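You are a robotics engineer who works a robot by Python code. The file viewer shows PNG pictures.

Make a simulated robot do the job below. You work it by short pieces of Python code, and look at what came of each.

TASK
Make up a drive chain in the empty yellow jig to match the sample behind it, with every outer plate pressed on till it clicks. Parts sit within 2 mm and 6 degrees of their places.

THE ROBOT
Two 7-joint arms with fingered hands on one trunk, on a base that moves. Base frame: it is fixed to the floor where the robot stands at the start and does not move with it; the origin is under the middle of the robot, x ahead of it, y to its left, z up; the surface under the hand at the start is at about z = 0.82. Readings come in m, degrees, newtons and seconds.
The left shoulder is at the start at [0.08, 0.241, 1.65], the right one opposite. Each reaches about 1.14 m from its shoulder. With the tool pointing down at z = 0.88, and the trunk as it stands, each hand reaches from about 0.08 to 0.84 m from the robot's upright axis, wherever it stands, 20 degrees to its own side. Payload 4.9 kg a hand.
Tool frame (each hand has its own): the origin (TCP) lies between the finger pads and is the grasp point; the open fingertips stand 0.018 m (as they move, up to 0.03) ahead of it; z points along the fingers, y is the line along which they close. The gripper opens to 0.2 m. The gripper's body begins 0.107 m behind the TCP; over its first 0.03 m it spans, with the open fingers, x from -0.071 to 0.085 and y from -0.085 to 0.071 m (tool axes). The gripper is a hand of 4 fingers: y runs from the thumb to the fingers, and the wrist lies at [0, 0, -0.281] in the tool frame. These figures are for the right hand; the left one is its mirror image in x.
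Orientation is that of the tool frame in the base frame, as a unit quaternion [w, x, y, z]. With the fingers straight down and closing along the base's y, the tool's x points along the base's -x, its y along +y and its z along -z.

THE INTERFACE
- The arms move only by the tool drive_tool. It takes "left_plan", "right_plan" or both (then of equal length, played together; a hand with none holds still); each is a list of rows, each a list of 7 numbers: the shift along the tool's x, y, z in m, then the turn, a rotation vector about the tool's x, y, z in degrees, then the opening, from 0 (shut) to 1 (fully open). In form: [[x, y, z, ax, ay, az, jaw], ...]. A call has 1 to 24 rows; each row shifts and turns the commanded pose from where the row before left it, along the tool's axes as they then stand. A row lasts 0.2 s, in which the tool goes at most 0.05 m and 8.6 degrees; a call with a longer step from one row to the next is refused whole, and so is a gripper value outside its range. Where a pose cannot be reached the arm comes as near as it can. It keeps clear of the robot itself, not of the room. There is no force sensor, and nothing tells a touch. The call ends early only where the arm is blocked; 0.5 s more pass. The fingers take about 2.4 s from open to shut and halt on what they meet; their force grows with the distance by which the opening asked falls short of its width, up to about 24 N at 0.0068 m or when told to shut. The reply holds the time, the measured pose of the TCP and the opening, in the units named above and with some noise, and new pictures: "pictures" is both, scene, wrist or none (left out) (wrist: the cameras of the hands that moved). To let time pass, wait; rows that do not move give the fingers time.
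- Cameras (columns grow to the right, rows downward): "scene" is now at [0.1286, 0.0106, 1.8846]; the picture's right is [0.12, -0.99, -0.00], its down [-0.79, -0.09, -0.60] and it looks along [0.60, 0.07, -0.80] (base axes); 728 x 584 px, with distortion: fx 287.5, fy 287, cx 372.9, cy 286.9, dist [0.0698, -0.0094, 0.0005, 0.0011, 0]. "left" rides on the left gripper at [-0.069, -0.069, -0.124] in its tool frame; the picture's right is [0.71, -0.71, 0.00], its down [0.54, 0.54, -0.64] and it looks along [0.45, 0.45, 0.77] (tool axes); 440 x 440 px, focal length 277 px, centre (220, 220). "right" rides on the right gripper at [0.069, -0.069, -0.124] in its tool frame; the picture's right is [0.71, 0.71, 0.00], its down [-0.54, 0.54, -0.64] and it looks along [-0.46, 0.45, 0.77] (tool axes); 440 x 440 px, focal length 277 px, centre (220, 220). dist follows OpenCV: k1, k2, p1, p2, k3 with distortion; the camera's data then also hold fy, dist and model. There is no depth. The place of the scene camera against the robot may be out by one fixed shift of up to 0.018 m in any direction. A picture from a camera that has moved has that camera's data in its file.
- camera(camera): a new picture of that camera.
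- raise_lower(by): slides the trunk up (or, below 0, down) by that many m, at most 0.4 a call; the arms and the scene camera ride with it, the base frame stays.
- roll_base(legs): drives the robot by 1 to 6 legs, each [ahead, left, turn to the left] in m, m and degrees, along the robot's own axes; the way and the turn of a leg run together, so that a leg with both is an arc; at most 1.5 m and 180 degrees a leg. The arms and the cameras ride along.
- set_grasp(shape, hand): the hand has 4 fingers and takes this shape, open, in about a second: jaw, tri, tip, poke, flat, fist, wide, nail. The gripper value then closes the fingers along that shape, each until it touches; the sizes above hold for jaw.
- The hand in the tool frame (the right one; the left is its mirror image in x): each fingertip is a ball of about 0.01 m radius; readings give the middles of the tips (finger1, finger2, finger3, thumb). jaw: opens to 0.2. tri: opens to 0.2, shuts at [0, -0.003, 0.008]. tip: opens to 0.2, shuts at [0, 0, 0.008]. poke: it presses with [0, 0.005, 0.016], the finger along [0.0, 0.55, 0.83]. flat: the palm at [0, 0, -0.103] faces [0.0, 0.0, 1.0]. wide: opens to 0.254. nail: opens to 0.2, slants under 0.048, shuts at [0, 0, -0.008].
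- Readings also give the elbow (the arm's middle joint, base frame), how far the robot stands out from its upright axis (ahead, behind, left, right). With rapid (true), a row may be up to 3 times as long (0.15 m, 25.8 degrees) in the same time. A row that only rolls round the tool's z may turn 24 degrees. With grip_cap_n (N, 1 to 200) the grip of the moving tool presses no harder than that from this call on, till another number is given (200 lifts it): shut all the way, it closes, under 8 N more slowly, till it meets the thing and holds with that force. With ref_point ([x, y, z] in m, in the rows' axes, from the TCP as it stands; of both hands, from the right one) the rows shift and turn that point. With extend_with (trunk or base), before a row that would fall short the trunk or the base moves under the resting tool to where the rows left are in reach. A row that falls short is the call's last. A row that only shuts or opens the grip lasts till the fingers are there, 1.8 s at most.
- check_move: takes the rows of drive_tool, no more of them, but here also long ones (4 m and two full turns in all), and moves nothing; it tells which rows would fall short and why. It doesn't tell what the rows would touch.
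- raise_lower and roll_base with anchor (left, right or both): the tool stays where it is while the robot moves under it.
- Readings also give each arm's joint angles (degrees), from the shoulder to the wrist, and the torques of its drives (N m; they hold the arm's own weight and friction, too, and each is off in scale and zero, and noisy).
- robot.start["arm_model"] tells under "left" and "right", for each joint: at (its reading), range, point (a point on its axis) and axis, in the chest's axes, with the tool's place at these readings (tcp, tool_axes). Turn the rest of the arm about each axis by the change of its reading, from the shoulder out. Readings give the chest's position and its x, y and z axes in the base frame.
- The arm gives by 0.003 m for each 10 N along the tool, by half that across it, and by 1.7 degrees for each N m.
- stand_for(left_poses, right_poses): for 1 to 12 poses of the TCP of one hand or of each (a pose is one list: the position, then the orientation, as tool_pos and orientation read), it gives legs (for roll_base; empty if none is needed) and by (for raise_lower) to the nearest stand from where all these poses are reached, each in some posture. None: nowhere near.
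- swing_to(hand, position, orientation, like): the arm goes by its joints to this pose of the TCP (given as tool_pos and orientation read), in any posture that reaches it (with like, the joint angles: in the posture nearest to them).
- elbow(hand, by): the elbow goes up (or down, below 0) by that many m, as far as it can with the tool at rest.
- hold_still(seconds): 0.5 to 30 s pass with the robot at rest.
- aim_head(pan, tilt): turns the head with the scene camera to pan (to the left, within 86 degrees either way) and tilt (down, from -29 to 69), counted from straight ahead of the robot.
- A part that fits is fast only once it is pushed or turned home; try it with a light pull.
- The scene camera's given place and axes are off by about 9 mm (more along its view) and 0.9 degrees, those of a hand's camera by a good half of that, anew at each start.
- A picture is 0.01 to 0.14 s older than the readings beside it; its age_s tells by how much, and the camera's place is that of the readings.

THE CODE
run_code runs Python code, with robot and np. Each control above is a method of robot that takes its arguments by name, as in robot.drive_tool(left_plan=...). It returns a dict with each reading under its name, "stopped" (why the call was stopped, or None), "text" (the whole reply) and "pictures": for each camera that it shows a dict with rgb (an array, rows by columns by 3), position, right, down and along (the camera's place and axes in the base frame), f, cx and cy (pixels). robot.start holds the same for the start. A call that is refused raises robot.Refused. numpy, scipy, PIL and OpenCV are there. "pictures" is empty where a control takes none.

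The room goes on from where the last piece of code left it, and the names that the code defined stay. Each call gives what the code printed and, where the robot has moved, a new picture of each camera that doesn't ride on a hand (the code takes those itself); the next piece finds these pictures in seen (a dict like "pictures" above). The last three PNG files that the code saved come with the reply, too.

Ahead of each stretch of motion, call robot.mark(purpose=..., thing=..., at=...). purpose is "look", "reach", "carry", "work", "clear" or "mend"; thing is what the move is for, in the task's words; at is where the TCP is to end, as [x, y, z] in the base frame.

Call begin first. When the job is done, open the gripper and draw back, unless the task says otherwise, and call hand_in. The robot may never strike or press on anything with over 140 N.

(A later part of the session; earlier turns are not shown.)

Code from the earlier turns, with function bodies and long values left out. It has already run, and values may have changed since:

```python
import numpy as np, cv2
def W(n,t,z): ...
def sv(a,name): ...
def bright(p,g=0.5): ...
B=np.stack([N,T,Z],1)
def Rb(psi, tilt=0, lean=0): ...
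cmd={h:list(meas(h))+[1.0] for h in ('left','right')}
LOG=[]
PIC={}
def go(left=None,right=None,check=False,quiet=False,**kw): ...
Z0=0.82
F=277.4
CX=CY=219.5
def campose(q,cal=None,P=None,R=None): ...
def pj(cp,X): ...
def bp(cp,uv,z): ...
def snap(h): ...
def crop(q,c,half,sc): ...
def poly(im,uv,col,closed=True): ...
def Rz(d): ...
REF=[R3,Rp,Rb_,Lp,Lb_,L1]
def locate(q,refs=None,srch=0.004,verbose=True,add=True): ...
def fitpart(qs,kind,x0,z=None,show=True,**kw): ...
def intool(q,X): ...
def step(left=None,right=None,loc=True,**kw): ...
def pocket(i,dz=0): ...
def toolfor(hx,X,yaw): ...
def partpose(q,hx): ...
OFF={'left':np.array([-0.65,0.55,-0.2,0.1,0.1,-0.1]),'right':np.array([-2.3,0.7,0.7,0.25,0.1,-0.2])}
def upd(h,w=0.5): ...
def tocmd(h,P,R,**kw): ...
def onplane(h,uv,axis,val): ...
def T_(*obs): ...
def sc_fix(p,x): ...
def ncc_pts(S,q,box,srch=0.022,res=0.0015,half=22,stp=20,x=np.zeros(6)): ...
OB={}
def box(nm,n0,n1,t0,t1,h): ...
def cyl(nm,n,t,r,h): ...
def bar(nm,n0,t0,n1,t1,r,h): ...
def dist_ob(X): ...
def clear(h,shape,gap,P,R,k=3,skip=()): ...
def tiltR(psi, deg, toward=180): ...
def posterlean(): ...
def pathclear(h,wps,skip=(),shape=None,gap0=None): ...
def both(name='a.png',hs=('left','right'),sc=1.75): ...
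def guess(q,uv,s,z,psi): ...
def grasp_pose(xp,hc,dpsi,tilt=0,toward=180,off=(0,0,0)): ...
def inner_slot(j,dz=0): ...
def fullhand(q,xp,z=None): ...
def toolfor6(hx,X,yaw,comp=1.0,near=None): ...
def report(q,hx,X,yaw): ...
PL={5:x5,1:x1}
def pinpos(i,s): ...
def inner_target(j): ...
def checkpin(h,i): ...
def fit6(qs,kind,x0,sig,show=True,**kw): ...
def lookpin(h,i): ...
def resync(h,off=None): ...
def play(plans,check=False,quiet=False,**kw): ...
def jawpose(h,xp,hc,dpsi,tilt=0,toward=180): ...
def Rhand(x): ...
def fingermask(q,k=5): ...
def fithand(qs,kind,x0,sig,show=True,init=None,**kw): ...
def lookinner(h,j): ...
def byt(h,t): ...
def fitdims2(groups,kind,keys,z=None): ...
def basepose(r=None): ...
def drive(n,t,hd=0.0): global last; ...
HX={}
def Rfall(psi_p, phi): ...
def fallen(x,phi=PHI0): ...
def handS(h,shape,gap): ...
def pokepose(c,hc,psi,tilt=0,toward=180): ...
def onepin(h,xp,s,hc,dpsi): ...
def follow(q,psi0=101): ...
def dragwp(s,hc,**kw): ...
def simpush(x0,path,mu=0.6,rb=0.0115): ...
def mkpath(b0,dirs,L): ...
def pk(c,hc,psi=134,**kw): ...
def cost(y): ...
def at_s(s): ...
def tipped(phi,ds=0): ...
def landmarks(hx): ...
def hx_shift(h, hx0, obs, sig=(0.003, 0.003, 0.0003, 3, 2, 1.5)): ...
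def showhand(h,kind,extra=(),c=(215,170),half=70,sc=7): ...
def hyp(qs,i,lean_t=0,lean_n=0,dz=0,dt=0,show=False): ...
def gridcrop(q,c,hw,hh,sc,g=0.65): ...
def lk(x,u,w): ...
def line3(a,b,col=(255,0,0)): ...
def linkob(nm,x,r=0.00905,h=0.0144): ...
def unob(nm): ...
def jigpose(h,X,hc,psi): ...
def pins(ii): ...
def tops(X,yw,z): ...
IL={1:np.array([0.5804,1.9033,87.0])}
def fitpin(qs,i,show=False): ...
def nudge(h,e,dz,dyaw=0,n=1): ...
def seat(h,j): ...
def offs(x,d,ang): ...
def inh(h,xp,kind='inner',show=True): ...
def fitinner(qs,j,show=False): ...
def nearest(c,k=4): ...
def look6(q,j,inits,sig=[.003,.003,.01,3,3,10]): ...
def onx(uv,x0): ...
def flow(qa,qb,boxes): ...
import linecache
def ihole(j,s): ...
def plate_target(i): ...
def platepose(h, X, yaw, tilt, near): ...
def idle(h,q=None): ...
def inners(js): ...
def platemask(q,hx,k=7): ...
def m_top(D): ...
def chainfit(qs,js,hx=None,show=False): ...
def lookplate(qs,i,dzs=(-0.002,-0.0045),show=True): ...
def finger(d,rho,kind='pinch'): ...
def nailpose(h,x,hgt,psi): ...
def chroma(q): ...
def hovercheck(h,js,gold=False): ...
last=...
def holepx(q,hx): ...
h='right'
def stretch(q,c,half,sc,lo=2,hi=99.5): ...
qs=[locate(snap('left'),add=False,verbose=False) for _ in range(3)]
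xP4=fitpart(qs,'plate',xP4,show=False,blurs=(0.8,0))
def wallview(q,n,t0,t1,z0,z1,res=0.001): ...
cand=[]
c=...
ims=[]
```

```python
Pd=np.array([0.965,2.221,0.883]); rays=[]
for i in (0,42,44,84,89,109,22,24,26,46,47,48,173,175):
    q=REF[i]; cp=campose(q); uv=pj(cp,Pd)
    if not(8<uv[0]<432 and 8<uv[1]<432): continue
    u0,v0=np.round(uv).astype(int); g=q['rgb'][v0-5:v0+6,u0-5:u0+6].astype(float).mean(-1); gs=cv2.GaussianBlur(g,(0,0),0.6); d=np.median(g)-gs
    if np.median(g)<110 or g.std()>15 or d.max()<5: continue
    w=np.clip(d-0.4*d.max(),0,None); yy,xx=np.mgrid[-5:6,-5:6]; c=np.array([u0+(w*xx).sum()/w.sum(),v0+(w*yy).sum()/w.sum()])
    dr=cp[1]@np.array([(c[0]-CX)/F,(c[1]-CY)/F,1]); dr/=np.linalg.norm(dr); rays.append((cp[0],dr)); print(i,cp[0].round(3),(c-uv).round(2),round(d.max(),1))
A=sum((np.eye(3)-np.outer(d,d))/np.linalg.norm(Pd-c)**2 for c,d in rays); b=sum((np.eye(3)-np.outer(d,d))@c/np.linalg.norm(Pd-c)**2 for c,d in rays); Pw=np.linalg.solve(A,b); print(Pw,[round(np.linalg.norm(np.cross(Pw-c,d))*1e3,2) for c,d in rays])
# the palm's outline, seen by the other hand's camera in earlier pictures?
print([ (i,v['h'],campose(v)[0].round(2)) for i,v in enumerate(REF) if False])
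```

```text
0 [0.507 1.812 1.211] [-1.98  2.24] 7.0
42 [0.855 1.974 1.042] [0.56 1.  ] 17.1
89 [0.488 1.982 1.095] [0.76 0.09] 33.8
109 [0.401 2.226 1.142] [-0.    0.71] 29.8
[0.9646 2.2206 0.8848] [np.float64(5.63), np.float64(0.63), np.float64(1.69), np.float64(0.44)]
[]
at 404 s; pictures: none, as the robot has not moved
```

```python
Ss=[robot.camera(camera='scene')['pictures']['scene'] for _ in range(4)]; S=dict(Ss[0]); S['rgb']=np.mean([s['rgb'] for s in Ss],0).astype(np.uint8)
def spj(S,Pb):
    Pw=np.atleast_2d(Pb)@B.T-np.array(S['position']); x=Pw@np.array(S['right']); y=Pw@np.array(S['down']); w=Pw@np.array(S['along']); x/=w; y/=w
    d=np.array(S['dist']); r2=x*x+y*y; k=1+d[0]*r2+d[1]*r2*r2
    return np.c_[(x*k+2*d[2]*x*y+d[3]*(r2+2*x*x))*S['f']+S['cx'],(y*k+d[2]*(r2+2*y*y)+2*d[3]*x*y)*S['fy']+S['cy']]
ims=[]
for k in ('left','right'):
    q=PIC[k]; c=spj(S,q['P']+q['R']@[0,0,-0.13])[0]; im,f=crop(bright(S,0.7),c,40,11); raw=im.copy()
    for r,col in ((0.069,(255,0,0)),(0.055,(0,255,0))):
        th=np.linspace(0,2*np.pi,60); poly(im,f(spj(S,q['P']+np.c_[r*np.cos(th),r*np.sin(th),np.full(60,-0.13)]@q['R'].T)),col)
    for t_ in q['tips']: cv2.circle(im,tuple(int(v) for v in f(spj(S,q['P']+q['R']@t_))[0]),4,(255,255,0),1)
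    ims.append(im)
sv(np.hstack(ims),'a.png')
```

```text
at 404 s; pictures: a.png
```

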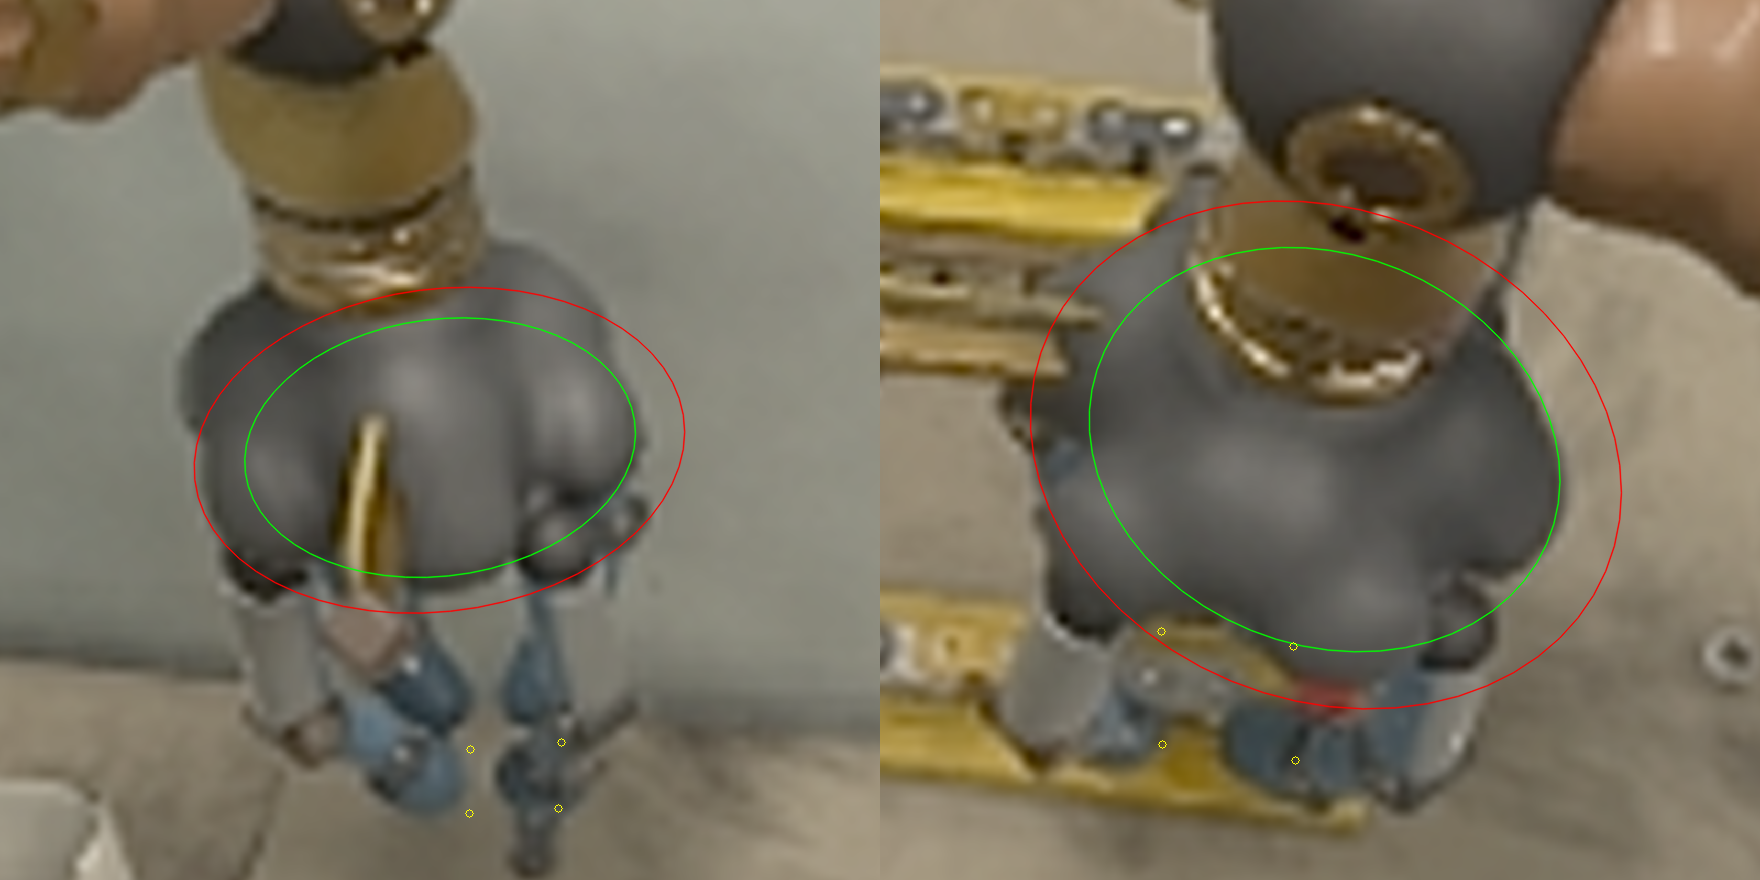

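```python
WALL=0.962
q=PIC['left']; cp=campose(q)
def tri(obs):
    rs=[]
    for q_,uv in obs:
        c=campose(q_); d=c[1]@np.array([(uv[0]-CX)/F,(uv[1]-CY)/F,1]); rs.append((c[0],d/np.linalg.norm(d)))
    A=sum(np.eye(3)-np.outer(d,d) for c,d in rs); b=sum((np.eye(3)-np.outer(d,d))@c for c,d in rs); return np.linalg.solve(A,b)
# top corner of the wedge, seen now and in the stored view 173 (ortho point n .877, t 2.292)
uv173=pj(campose(REF[173]),np.array([0.877,2.292,Z0]))
Pc=tri([(q,np.array([521,290])/2.2-0.27),(REF[173],uv173)]); print(Pc,Pc[2]-Z0)
hw=Pc[2]-Z0
cs=[bp(cp,np.array(uv)/2.2-0.27,Z0+hw) for uv in ((521,290),(622,285),(637,249),(525,230),(563,160))]; print(np.round(cs,4))
del OB['damp1']
for k,(a,b) in enumerate(((0,1),(0,3),(1,2),(3,4))): OB['damp1_%d'%k]=('c',cs[a][0],cs[a][1],cs[b][0],cs[b][1],0.001,hw+0.001)
cyl('damp1',0.815,2.285,0.028,hw+0.001)
for off in (0.006,0.008,0.0095):
  for psi in (48,55):
    c=lk(xP4,-off,0); P,R=jawpose('left',np.r_[c[:2],psi-45],0.012,45); print(off,psi,P.round(4),clear('left','jaw',0.025,P,R))
```

```text
[0.848  2.2595 0.8416] 0.02316955072825111
Traceback (most recent call last):
  File "code252", line 12, in <module>
    cs=[bp(cp,np.array(uv)/2.2-0.27,Z0+hw) for uv in ((521,290),(622,285),(637,249),(525,230),(563,160))]; print(np.round(cs,4))
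        ~~^^^^^^^^^^^^^^^^^^^^^^^^^^^^^^^^
  File "code17", line 31, in bp
    d=rays(cp,uv); return cp[0]+d*((z-cp[0][2])/d[...,2:])
TypeError: 'list' object is not callable
at 404 s; pictures: none, as the robot has not moved
```

```python
import ast
for k in sorted([k for k in linecache.cache if k.startswith('code')],key=lambda k:int(k[4:])):
    src=''.join(linecache.cache[k][2])
    if 'def rays' in src and 'ast.parse' not in src:
        for nd in ast.parse(src).body:
            if isinstance(nd,ast.FunctionDef) and nd.name=='rays': code_=ast.get_source_segment(src,nd); print(k,code_)
exec(code_)
# any other helper overwritten?
defs=set()
for k in linecache.cache:
    if k.startswith('code'):
        try: defs|={nd.name for nd in ast.parse(''.join(linecache.cache[k][2])).body if isinstance(nd,ast.FunctionDef)}
        except Exception: pass
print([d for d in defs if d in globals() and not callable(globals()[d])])
cs=[bp(cp,np.array(uv)/2.2-0.27,Z0+hw) for uv in ((521,290),(622,285),(637,249),(525,230),(563,160))]; print(np.round(cs,4))
for k,(a,b) in enumerate(((0,1),(0,3),(1,2),(3,4))): OB['damp1_%d'%k]=('c',cs[a][0],cs[a][1],cs[b][0],cs[b][1],0.001,hw+0.001)
cyl('damp1',0.812,2.288,0.028,hw+0.001)
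for off in (0.006,0.008,0.0095):
  for psi in (48,55):
    c=lk(xP4,-off,0); P,R=jawpose('left',np.r_[c[:2],psi-45],0.012,45); print(off,psi,P.round(4),clear('left','jaw',0.025,P,R))
```

```text
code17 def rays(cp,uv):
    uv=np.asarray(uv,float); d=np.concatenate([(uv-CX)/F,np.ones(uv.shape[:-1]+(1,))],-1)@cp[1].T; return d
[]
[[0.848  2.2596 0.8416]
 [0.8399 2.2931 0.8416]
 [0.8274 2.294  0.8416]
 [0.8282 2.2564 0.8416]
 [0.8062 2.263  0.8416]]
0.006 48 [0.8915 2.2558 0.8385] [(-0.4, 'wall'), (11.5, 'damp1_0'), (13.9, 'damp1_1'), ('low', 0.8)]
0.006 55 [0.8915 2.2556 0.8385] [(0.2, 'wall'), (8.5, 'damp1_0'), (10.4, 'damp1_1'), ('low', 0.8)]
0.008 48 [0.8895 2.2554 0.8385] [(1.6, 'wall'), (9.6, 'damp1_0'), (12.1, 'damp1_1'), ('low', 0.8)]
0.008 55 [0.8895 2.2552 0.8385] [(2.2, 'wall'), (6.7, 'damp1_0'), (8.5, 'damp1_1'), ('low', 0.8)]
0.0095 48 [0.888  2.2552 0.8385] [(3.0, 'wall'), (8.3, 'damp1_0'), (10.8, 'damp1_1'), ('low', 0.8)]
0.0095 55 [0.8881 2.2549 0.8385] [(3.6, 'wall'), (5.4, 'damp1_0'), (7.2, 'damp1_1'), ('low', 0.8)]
at 404 s; pictures: none, as the robot has not moved
```

```python
h='left'; upd(h,1.0); OFF[h][2]=-1.8; OFF[h][0]=-1.2
c=lk(xP4,-0.0095,0); P,R=jawpose(h,np.r_[c[:2],10.1],0.0118,45)
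pr=cmd['right'][0]
WR=[dict(p=pr+[0,0,0.035],v=0.018),dict(p=[0.565,1.78,0.94],R=Rb(28)),dict(p=[0.53,1.62,0.98],R=Rb(0))]
WL=[tocmd(h,P+[-0.006,0,0.04],R,g=0.125,v=0.015),tocmd(h,P+[-0.002,0,0.014],R,v=0.008),dict(n=1)]
pathclear('left',WL); pathclear('right',WR[1:]); go(WL,WR,check=True)
robot.mark(purpose='reach',thing='outer plate',at=list(W(*P)))
step(WL,WR)
b=fitpart([PIC[h]],'plate',xP4,show=False,blurs=(0.8,0)); print((PIC[h]['P']-P)*1e3)
sv(cv2.resize(bright(PIC['left'],0.8)['rgb'],None,fx=2.2,fy=2.2,interpolation=cv2.INTER_CUBIC),'b.png')
```

```text
left path clearance (5.8, 'wall', 'row', 7, 'of', 9) low 14.5
right path clearance (17.6, 'chain', 'row', 0, 'of', 7) low 51.3
every row is in reach
left fingertips at the last pose, as now bent (base frame): [[2.095, 1.174, 0.844], [2.121, 1.159, 0.844], [2.134, 1.185, 0.844], [2.11, 1.199, 0.843]]
right fingertips at the last pose, as now bent (base frame): [[1.455, 0.897, 0.975], [1.42, 0.894, 0.975], [1.417, 0.929, 0.975], [1.452, 0.933, 0.975]]
t 406.9 chest z 1.4195
left p [0.8849 2.2538 0.8523] err mm [-2.3  0.8 -1.8] psi 55.1 rot err [-0.28 -0.07  0.58] gap 0.0239 q [30.0, 73.5, -103.4, 55.0, 83.6, -69.4, -7.1]
    tips [[-0.0225, -0.0004, 0.0076], [0.0005, 0.0218, 0.0081], [0.0218, 0.0007, 0.0085], [-0.0005, -0.0218, 0.0092]]
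right p [0.5304 1.6158 0.9822] err mm [ 0.4 -4.2  2.2] psi -0.2 rot err [-0.03 -0.25 -0.22] gap 0.0306 q [82.2, 72.7, -104.6, 130.6, 67.1, -90.4, 141.0]
    tips [[0.0249, -0.0002, 0.0084], [-0.0002, 0.0238, 0.0075], [-0.0244, 0.0002, 0.0079], [0.0008, -0.0244, 0.0078]]
left located n 29 med 0.44 corr [-0.42  0.83  0.2  -0.02 -0.01  0.02] P [0.8858 2.2547 0.8525] P-cmd [-1.44  1.73 -1.61] [-0.3  -0.02  0.64]
right located n 287 med 0.09 corr [-0.2   0.74  0.11 -0.05 -0.04  0.02] P [0.5307 1.6172 0.9823] P-cmd [ 0.65 -2.78  2.29] [-0.14 -0.33 -0.26]
plate [0.8995 2.2567 9.7387] sd [0.06 0.06 0.37] rms 6.9
[-2.2381 -0.2197 14.1938]
at 407 s; pictures: scene, b.png
```

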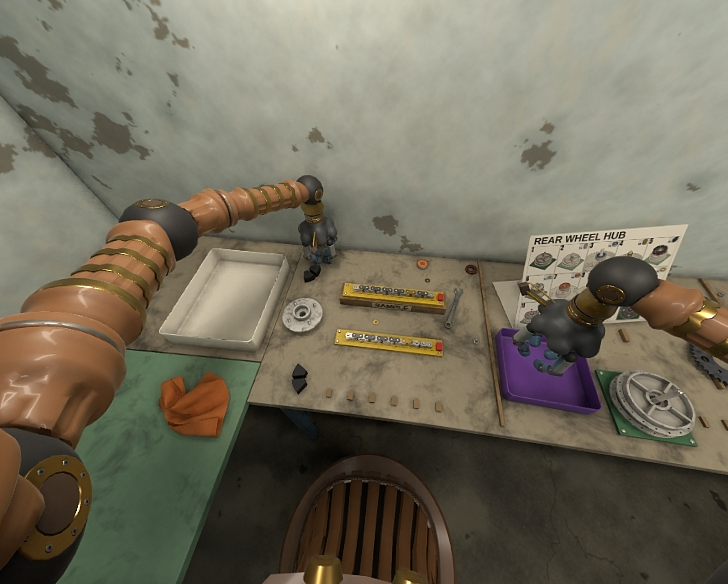

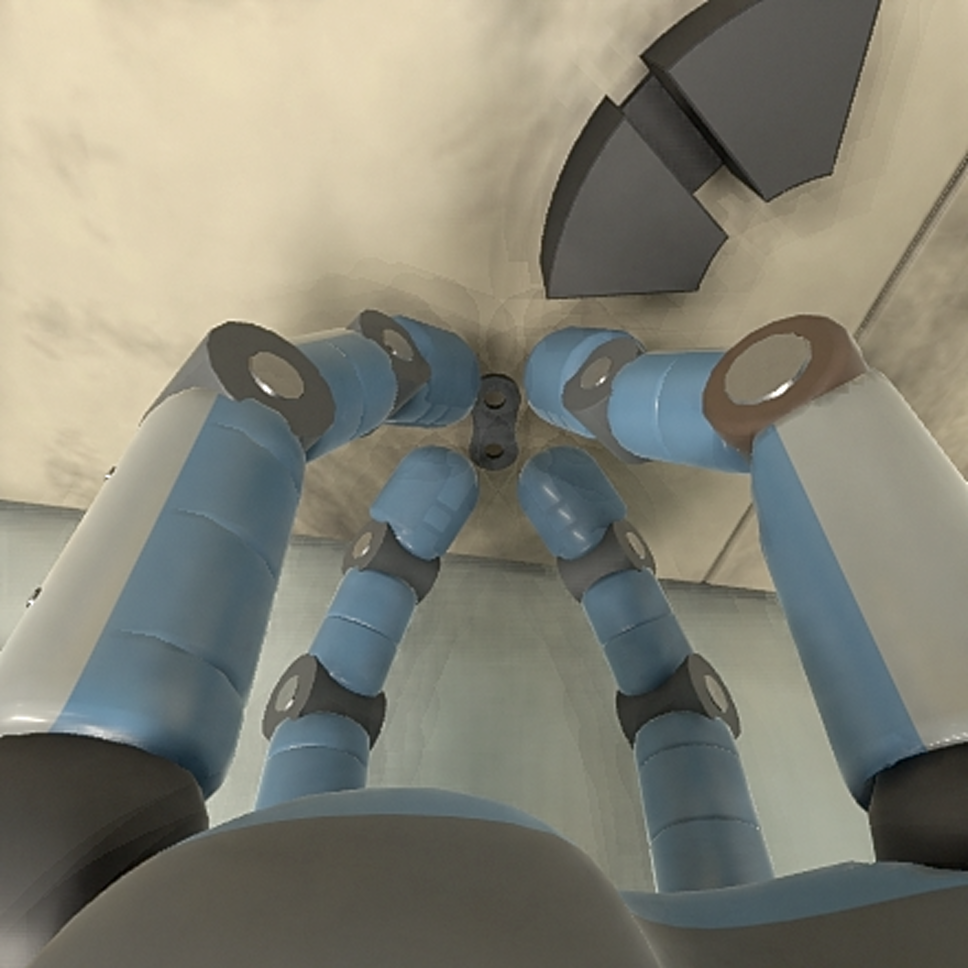

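```python
xP4=b; upd(h,1.0)
c=lk(xP4,-0.009,0); P,R=jawpose(h,np.r_[c[:2],10.0],0.0109,45)
step(left=[tocmd(h,P+[0,0,0.007],R,n=2),tocmd(h,P,R,n=4),dict(n=1)])
print((PIC[h]['P']-P)*1e3+[0,0,10.9],last['left_joint torques']); qa=PIC[h]
b=fitpart([PIC[h]],'plate',xP4,show=False,blurs=(0.8,0)); print(intool(PIC[h],np.r_[b[:2],Z0])*1e3)
sv(crop(bright(PIC[h],0.6),(226,200),60,8)[0],'a.png')
```

```text
t 408.5 chest z 1.4216
left p [0.8882 2.2546 0.8397] err mm [-2.   1.5  0.7] psi 54.7 rot err [0.02 0.16 0.33] gap 0.0243 q [28.1, 72.7, -104.1, 51.3, 84.3, -68.6, -9.1]
    tips [[-0.0225, -0.0004, 0.0076], [0.0005, 0.0218, 0.0081], [0.0218, 0.0007, 0.0085], [-0.0008, -0.022, 0.0082]]
left located n 45 med 0.82 corr [ 0.73  1.07  0.63  0.04 -0.02 -0.  ] P [0.8888 2.2551 0.8395] P-cmd [-1.34  2.01  0.5 ] [0.13 0.15 0.31]
[ 0.1028  0.278  13.0104] [0.36, 38.06, 10.46, 0.51, -0.27, 0.05, -0.07]
plate [ 0.8994  2.2565 10.5409] sd [0.06 0.07 0.41] rms 6.1
[ 7.1407  7.9624 20.99  ]
at 409 s; pictures: scene, a.png
```

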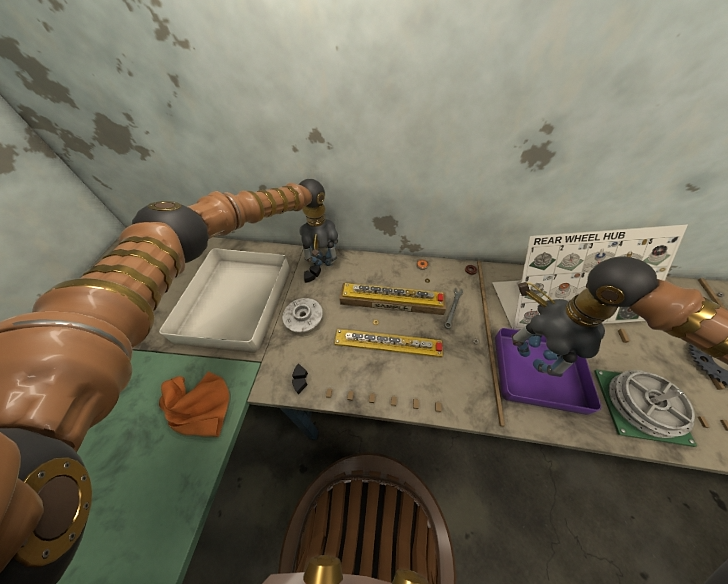

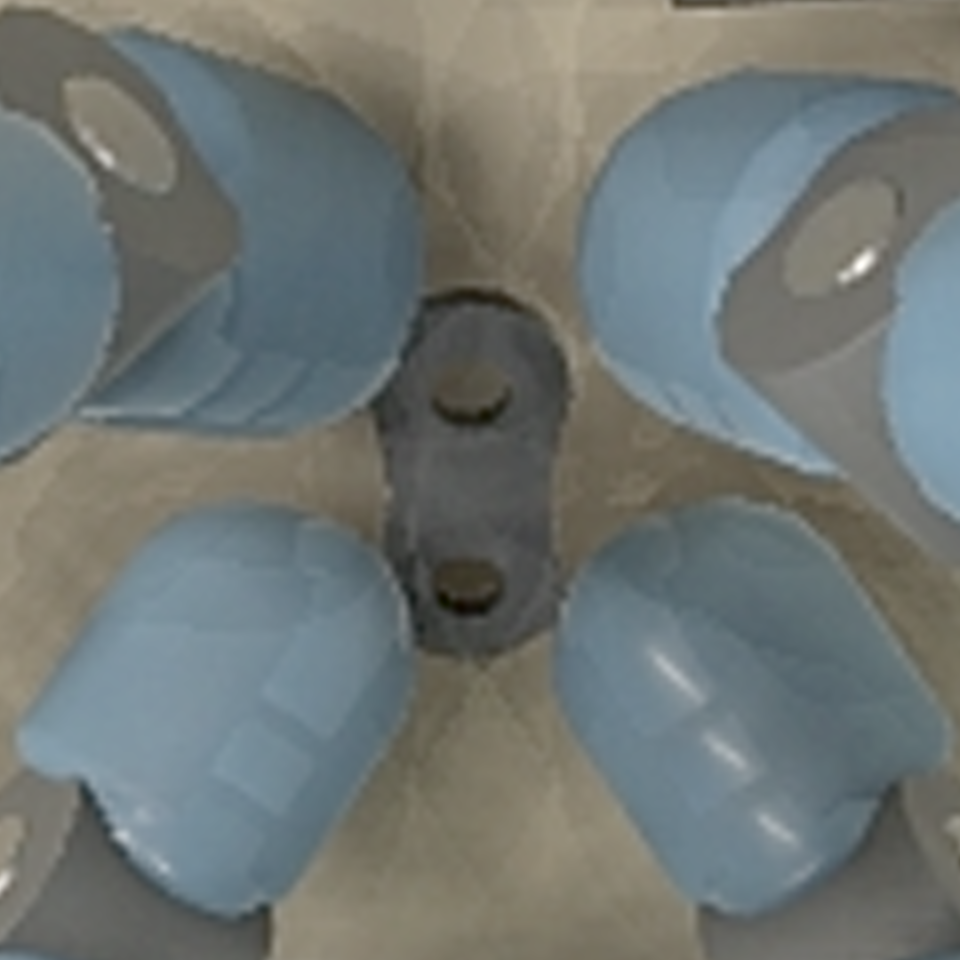

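```python
Ls=[q for q in LOG if q['h']=='left' and 'time' in q]
bx=[(205,170,14),(252,170,14),(205,215,14),(250,215,14)]
def ftime(t): return [q for q in Ls if abs(q['time']-t)<0.06][0]
def edges(qa_,qb_):
    # shift of finger outlines, from a blue-ness image
    def bl(q): a=q['rgb'].astype(np.float32)+2; return dict(rgb=np.repeat(np.clip((a[...,2]/a[...,0]-0.9)*400,0,160)[...,None],3,2).astype(np.uint8))
    return flow(bl(qa_),bl(qb_),bx)
print('P5 hover->12.2',edges(ftime(349.8),ftime(351.2))); print('P5 hover->11.86',edges(ftime(349.8),ftime(352.0)))
print('P4',edges(ftime(406.9),ftime(408.5)))
qs=[snap(h) for _ in range(4)]; print([ (q['P0'][2]-Z0).round(4) for q in qs],[ (q['P0'][2]-Z0).round(4) for q in (ftime(406.9),ftime(408.5),ftime(351.2),ftime(352.0))])
for q in qs[:2]: locate(q,add=False)
x=fit6(qs,'plate',np.r_[xP4[:2],Z0,10,0,0],[.003,.003,.003,3,0.1,0.1],blurs=(0.5,0),band=2,show=False); print((x[2]-Z0)*1e3)
```

```text
P5 hover->12.2 [array([-0.43,  0.17], dtype=float32), array([-0.27,  0.66], dtype=float32), array([ 0.54, -0.14], dtype=float32), array([-0.82, -0.96], dtype=float32)]
P5 hover->11.86 [array([-0.47,  0.1 ], dtype=float32), array([-0.04,  0.71], dtype=float32), array([ 0.45, -0.26], dtype=float32), array([-1.14, -0.8 ], dtype=float32)]
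P4 [array([ 0.59, -0.12], dtype=float32), array([-0.03,  0.4 ], dtype=float32), array([ 0.35, -0.1 ], dtype=float32), array([-0.56, -0.19], dtype=float32)]
[np.float64(0.0204), np.float64(0.0204), np.float64(0.0204), np.float64(0.0204)] [np.float64(0.0338), np.float64(0.0204), np.float64(0.0207), np.float64(0.0204)]
left located n 96 med 0.22 corr [ 0.71  1.07  0.61  0.05 -0.01  0.  ] P [0.8888 2.2551 0.8395] P-cmd [-1.35  2.01  0.49] [0.13 0.15 0.31]
left located n 97 med 0.22 corr [ 0.73  1.07  0.59  0.04 -0.01 -0.  ] P [0.8888 2.2551 0.8394] P-cmd [-1.33  2.01  0.46] [0.13 0.15 0.31]
plate [0.8989 2.2563 0.8191] yaw, lean n,t [10.6 -0.  -0. ] sd [0.15 0.06 0.21 0.25 0.09 0.1 ] rms 8.2
0.6243122841737003
at 409 s; pictures: none, as the robot has not moved
```

```python
step(left=[dict(g=0.0),dict(n=1)],grip_cap_n=4); qb=PIC[h]; print((PIC[h]['P']-P)*1e3+[0,0,10.9])
robot.mark(purpose='carry',thing='outer plate',at=list(W(*(pocket(0)+[0,0,0.04]))))
step(left=[dict(p=cmd[h][0]+[-0.001,0,0.012],n=2),dict(n=1)])
sv(np.hstack([crop(bright(x_,0.6),(226,200),55,8)[0] for x_ in (qb,PIC[h])]),'a.png')
```

```text
t 409.4 chest z 1.4216
left p [0.8892 2.2537 0.8412] err mm [-0.9  0.6  2.2] psi 54.7 rot err [0.02 0.16 0.33] gap 0.003 q [28.1, 72.8, -104.1, 51.5, 84.3, -68.6, -9.0]
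    tips [[-0.0126, 0.0003, 0.0095], [0.0003, 0.0193, 0.0085], [0.0189, 0.0, 0.0098], [0.0001, -0.0101, 0.0089]]
left located n 70 med 0.60 corr [-0.59  1.69 -0.85  0.12 -0.03 -0.01] P [0.8888 2.255  0.8408] P-cmd [-1.38  1.89  1.84] [0.18 0.11 0.32]
[ 0.0565  0.1657 14.3479]
t 411.0 chest z 1.4211
left p [0.8883 2.2534 0.8489] err mm [-0.8  0.3 -2.1] psi 54.8 rot err [0.1  0.24 0.44] gap 0.003 q [29.0, 73.3, -103.8, 53.3, 83.9, -69.3, -8.1]
    tips [[-0.0121, 0.0015, 0.0089], [-0.0002, 0.0179, 0.0078], [0.0166, -0.0027, 0.0082], [0.0001, -0.0074, 0.0078]]
left located n 150 med 0.47 corr [-0.65  1.96  0.53  0.09 -0.09 -0.03] P [0.8877 2.2555 0.8491] P-cmd [-1.42  2.38 -1.85] [0.21 0.14 0.35]
at 411 s; pictures: scene, a.png
```

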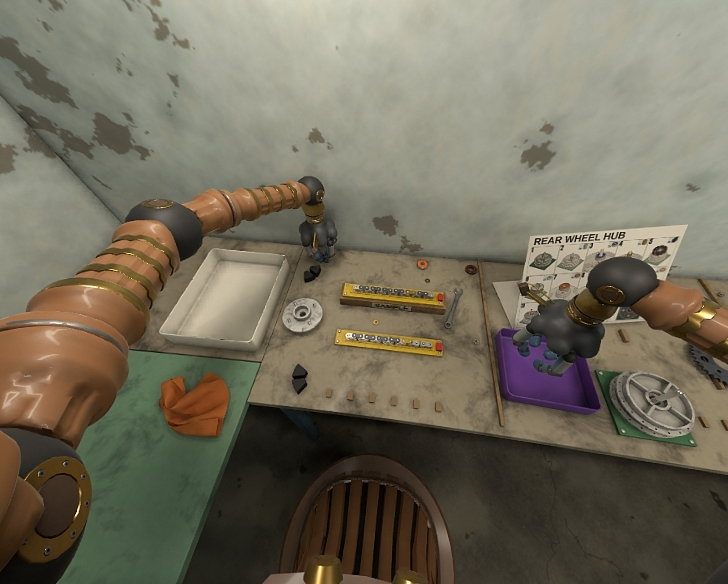

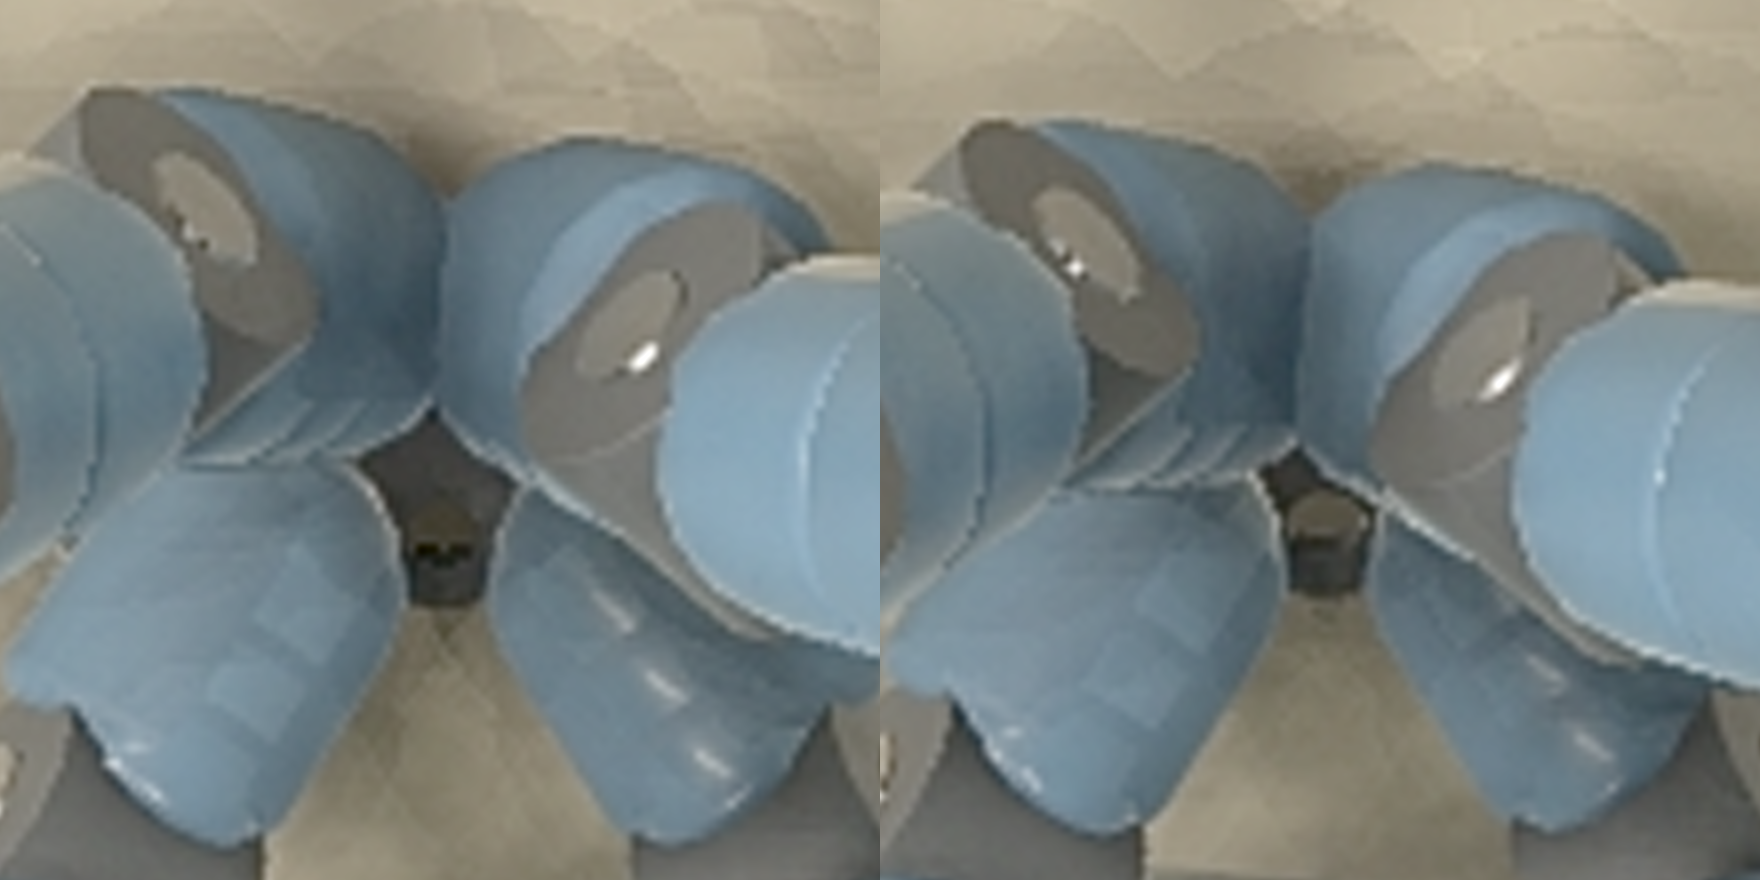

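```python
upd(h,1.0)
c=cmd[h][0].copy(); d=np.array([-0.022,-0.030,0]); dz=(Z0+0.0212)-PIC[h]['P'][2]; print(dz)
robot.mark(purpose='carry',thing='outer plate, away from the wall',at=list(W(*(PIC[h]['P']+d+[0,0,dz]))))
step(left=[dict(p=c+d*0.9,n=3),dict(p=c+d+[0,0,dz*0.6],n=2),dict(p=c+d+[0,0,dz],n=2),dict(n=1)]); q1=PIC[h]; print((q1['P'][2]-Z0)*1e3)
step(left=[dict(g=0.125),dict(n=1)])
q=PIC[h]; g0=q['P']+q['R']@[0.007,0.0075,0]; xP4=fitpart([q],'plate',[g0[0],g0[1],10],show=False); print(intool(q,np.r_[xP4[:2],Z0])*1e3)
sv(np.hstack([crop(bright(x_,0.6),(226,200),55,8)[0] for x_ in (q1,PIC[h])]),'a.png')
```

```text
-0.00945395752763789
t 412.8 chest z 1.4212
left p [0.8667 2.2236 0.8407] err mm [-0.4  0.5 -0.8] psi 54.8 rot err [-0.06  0.07  0.44] gap 0.003 q [29.9, 72.6, -104.4, 59.4, 81.3, -69.2, -2.2]
    tips [[-0.0121, 0.0015, 0.0089], [-0.0024, 0.0167, 0.0084], [0.0166, -0.0027, 0.0082], [0.0001, -0.0074, 0.0078]]
left located n 32 med 0.66 corr [-0.95  1.29  0.39  0.04 -0.   -0.04] P [0.8658 2.225  0.8411] P-cmd [-1.39  1.89 -0.39] [0.05 0.1  0.33]
22.66523091515682
t 414.0 chest z 1.4211
left p [0.8658 2.2242 0.8405] err mm [-1.3  1.1 -1. ] psi 54.8 rot err [-0.06  0.07  0.44] gap 0.0253 q [29.9, 72.6, -104.5, 59.3, 81.2, -69.1, -2.2]
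    tips [[-0.0225, 0.0005, 0.0074], [-0.0004, 0.0214, 0.0079], [0.0219, -0.0002, 0.008], [-0.0001, -0.0228, 0.0084]]
left located n 50 med 0.23 corr [ 0.22  1.07  0.78  0.02  0.01 -0.03] P [0.8658 2.2251 0.8402] P-cmd [-1.35  1.97 -1.33] [0.03 0.09 0.34]
plate [ 0.8765  2.2272 12.5231] sd [0.07 0.08 0.5 ] rms 6.9
[ 7.8634  7.5534 21.7134]
at 414 s; pictures: scene, a.png
```

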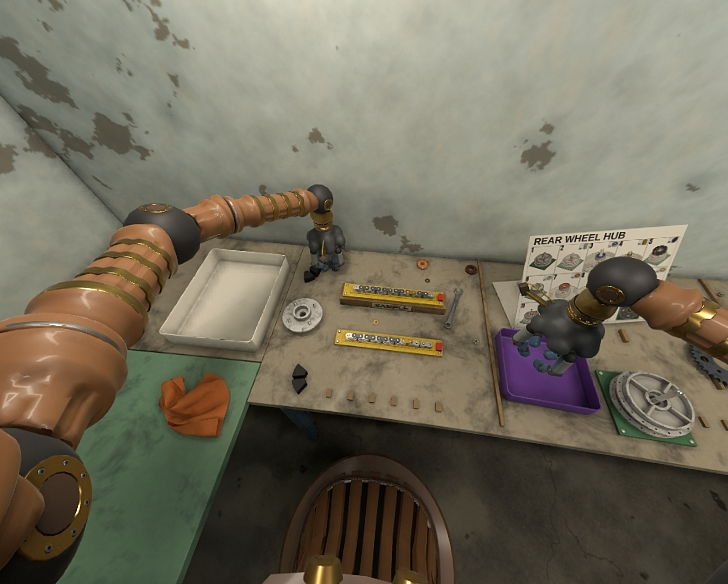

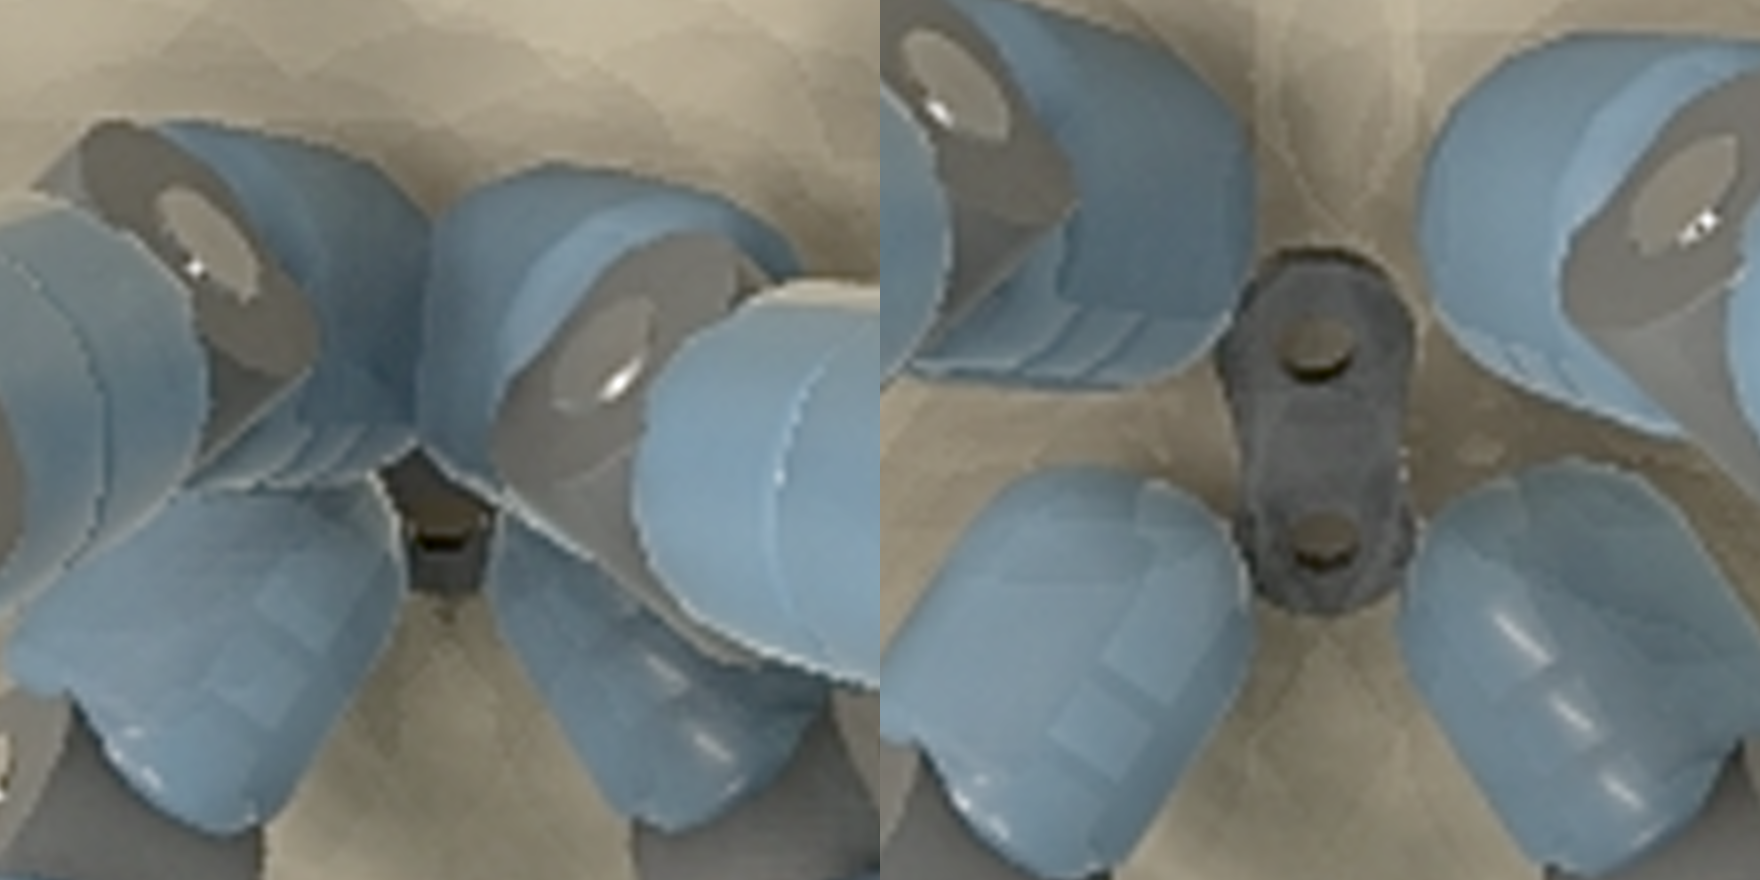

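```python
upd(h,1.0); OFF[h][2]=-1.75
P,R=jawpose(h,xP4,0.0117,44); c=cmd[h][0].copy()
robot.mark(purpose='reach',thing='outer plate',at=list(W(*P)))
step(left=[dict(p=c+[0.001,0,0.0025],n=1),tocmd(h,P+[0,0,0.0045],R,n=2),tocmd(h,P,R,n=3),dict(n=1)])
print((PIC[h]['P']-P)*1e3+[0,0,11.7]); b=fitpart([PIC[h]],'plate',xP4,show=False,blurs=(0.8,0)); it=intool(PIC[h],np.r_[b[:2],Z0])*1e3; print(it)
if it[2]<21.6 and np.hypot(it[0]-1.4,it[1]-1.4)<2.2:
    step(left=[dict(g=0.0),dict(n=1)],grip_cap_n=4); qb=PIC[h]; print((PIC[h]['P']-P)*1e3+[0,0,11.7])
    robot.mark(purpose='carry',thing='outer plate',at=list(W(*(pocket(0)+[0,0,0.04]))))
    step(left=[dict(p=cmd[h][0]+[0,0,0.013],n=2),dict(n=1)])
    sv(np.hstack([crop(bright(x_,0.6),(226,190),55,8)[0] for x_ in (qb,PIC[h])]),'a.png')
```

```text
t 415.5 chest z 1.4212
left p [0.8744 2.2259 0.8398] err mm [-1.5  1.  -0.1] psi 56.6 rot err [0.03 0.25 0.47] gap 0.0256 q [28.8, 72.1, -103.3, 56.2, 81.8, -69.3, -2.6]
    tips [[-0.0225, 0.0005, 0.0074], [-0.0004, 0.0214, 0.0079], [0.0219, -0.0002, 0.008], [-0.0001, -0.0228, 0.0084]]
left located n 65 med 0.56 corr [ 0.32  1.69 -0.03 -0.01  0.01 -0.03] P [0.8746 2.2272 0.8402] P-cmd [-1.24  2.35  0.29] [0.01 0.28 0.42]
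[ 0.1062  0.3862 13.7398]
plate [ 0.8765  2.2274 12.9891] sd [0.05 0.07 0.46] rms 6.1
[ 1.2451  1.5532 21.7333]
at 416 s; pictures: scene
```

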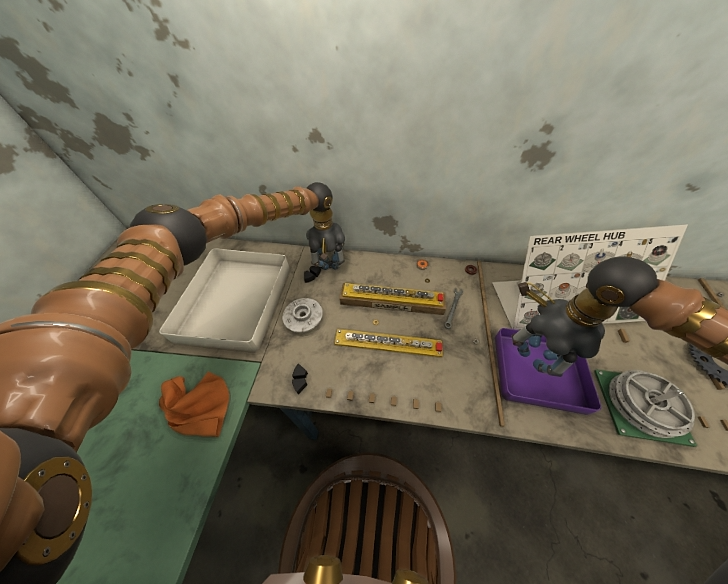

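```python
xP4=b; qa=PIC[h]
step(left=[dict(g=0.0),dict(n=1)],grip_cap_n=4); qb=PIC[h]; print((PIC[h]['P']-P)*1e3+[0,0,11.7])
robot.mark(purpose='carry',thing='outer plate',at=list(W(*(pocket(0)+[0,0,0.04]))))
step(left=[dict(p=cmd[h][0]+[0,0,0.014],n=2),dict(n=1)])
hx0=fullhand(qb,xP4); print(hx0[:3]*1e3,hx0[3:])
x=fithand([PIC[h],snap(h)],'plate',np.r_[0.0016,0.0009,0.0216,-44.2,0,0],np.array([.001,.001,.00005,1.5,0.1,0.1]),band=2,show=False,blurs=(0.5,0))
sv(np.hstack([crop(bright(x_,0.6),(226,190),45,7)[0] for x_ in (qb,PIC[h],ftime(354.0))]),'a.png')
```

```text
t 416.4 chest z 1.4209
left p [0.8743 2.2247 0.841 ] err mm [-1.5 -0.2  1.1] psi 56.6 rot err [0.03 0.25 0.47] gap 0.0046 q [28.8, 72.2, -103.3, 56.3, 81.9, -69.4, -2.6]
    tips [[-0.0154, 0.0002, 0.0088], [-0.0007, 0.0171, 0.0084], [0.0147, 0.0004, 0.0085], [0.0004, -0.0134, 0.0093]]
left located n 125 med 0.40 corr [-0.13  2.02  0.87 -0.01  0.02 -0.1 ] P [0.8748 2.2268 0.8416] P-cmd [-1.06  1.96  1.7 ] [0.07 0.31 0.35]
[ 0.2869 -0.0099 15.1457]
t 417.2 chest z 1.4213
left p [0.8738 2.2258 0.8524] err mm [-2.1  0.9 -1.5] psi 56.6 rot err [0.03 0.25 0.47] gap 0.0079 q [29.7, 72.9, -102.9, 58.3, 81.6, -70.3, -1.6]
    tips [[-0.0154, 0.0002, 0.0088], [-0.0007, 0.0171, 0.0084], [0.0147, 0.0004, 0.0085], [-0.0004, -0.0127, 0.0082]]
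left located n 190 med 0.31 corr [-0.13  1.32  0.93 -0.    0.02 -0.07] P [0.874  2.227  0.8535] P-cmd [-1.92  2.11 -0.43] [0.07 0.28 0.4 ]
[ 1.4689  1.2084 23.1393] [-43.5377  -0.0814  -0.2048]
in hand [ 1.81  1.05 21.59] [-45.7  -0.   -0. ] sd [0.14 0.05 0.07 0.76 0.1  0.1 ] rms 4.7
at 417 s; pictures: scene, a.png
```

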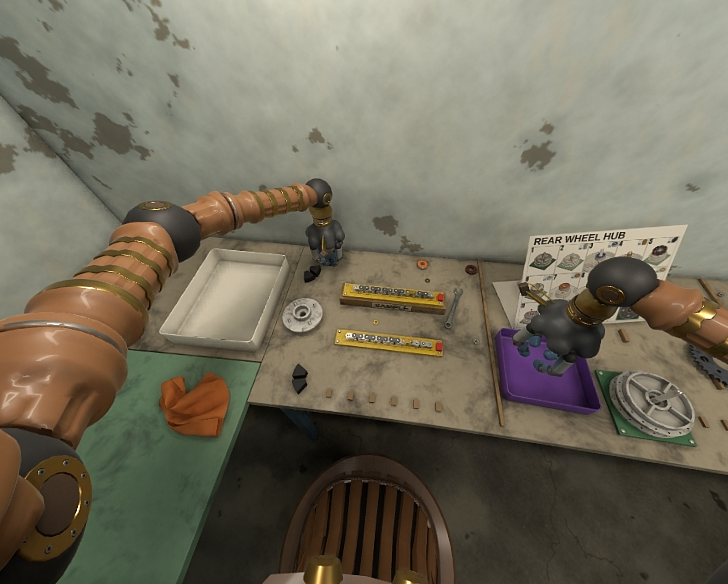

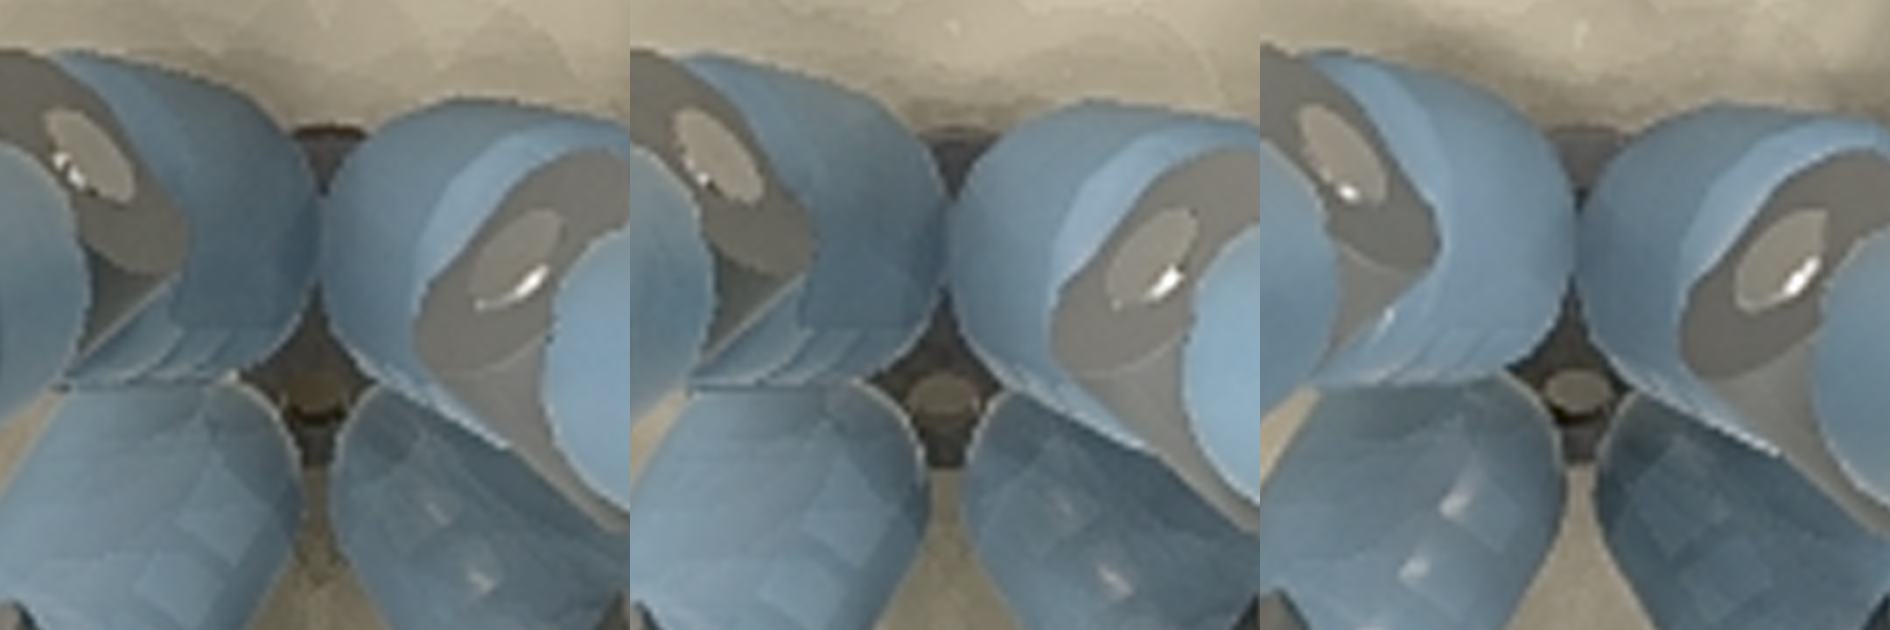

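```python
HX[h]=x; HX[h][3]=-45.0
X,yaw=plate_target(0); print(X,yaw,PL[0],IL[0])
P,R=platepose(h,X,yaw,0,Rb(135))
OFF['left']=np.array([2.0,-0.8,-0.7,-0.1,0.3,0.9]); c=cmd[h][0]
WL=[dict(p=c+[-0.012,-0.004,0.05],v=0.025),dict(p=[0.76,2.11,0.96],R=Rb(88)),tocmd(h,P+[0.015,0.02,0.075],R),tocmd(h,P+[0,0,0.025],R,v=0.02),tocmd(h,P+[0,0,0.008],R,v=0.009),dict(n=1)]
pathclear(h,WL,gap0=0.008); go(left=WL,check=True)
step(left=WL)
qs=[PIC[h]]+[locate(snap(h),add=False,verbose=False)]
x=fithand(qs,'plate',HX[h],np.array([.0005,.0005,.00005,1,0.1,0.1]),band=2,show=False,blurs=(0.5,0))
o=chainfit(qs,[0],HX[h]); e=report(qs[0],x,X,yaw)
showhand(h,'plate',extra=inners([0,1]),c=(225,170),half=70,sc=7)
```

```text
hole distance 19.78
[0.5804 1.8841 0.8507] 91.8627722672175 [ 0.5805  1.884  90.8468] [ 0.581   1.8646 91.7999]
left path clearance (8.6, 'chain', 'row', 17, 'of', 19) low 32.2
every row is in reach
left fingertips at the last pose, as now bent (base frame): [[1.644, 1.072, 0.872], [1.659, 1.089, 0.872], [1.641, 1.101, 0.872], [1.629, 1.085, 0.873]]
t 421.2 chest z 1.4152
left p [0.5792 1.8829 0.8806] err mm [ 0.3  0.  -0.4] psi 136.0 rot err [0.02 0.3  0.08] gap 0.0078 q [15.8, 66.0, -102.1, 101.3, 63.8, -83.8, 135.3]
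    tips [[-0.0154, 0.0002, 0.0088], [-0.0002, 0.0154, 0.0079], [0.015, -0.0013, 0.009], [-0.0004, -0.0127, 0.0082]]
left located n 23 med 0.43 corr [-0.42 -0.65 -0.53 -0.01  0.03 -0.03] P [0.5796 1.8817 0.8802] P-cmd [ 0.65 -1.17 -0.84] [0.02 0.35 0.09]
in hand [ 2.02  1.11 21.59] [-45.   0.  -0.] sd [0.15 0.05 0.07 0.76 0.1  0.1 ] rms 11.8
0 vs stored [-0.18  0.52 -1.3 ] vs slot [0.02 0.1 ] 90.5 sd [0.05 0.06 0.3 ] rms 11.3
part-target mm [-1.44 -0.13  7.87] yaw err -0.82 lean n,t [ 0.  -0.2]
at 421 s; pictures: scene, a.png
```

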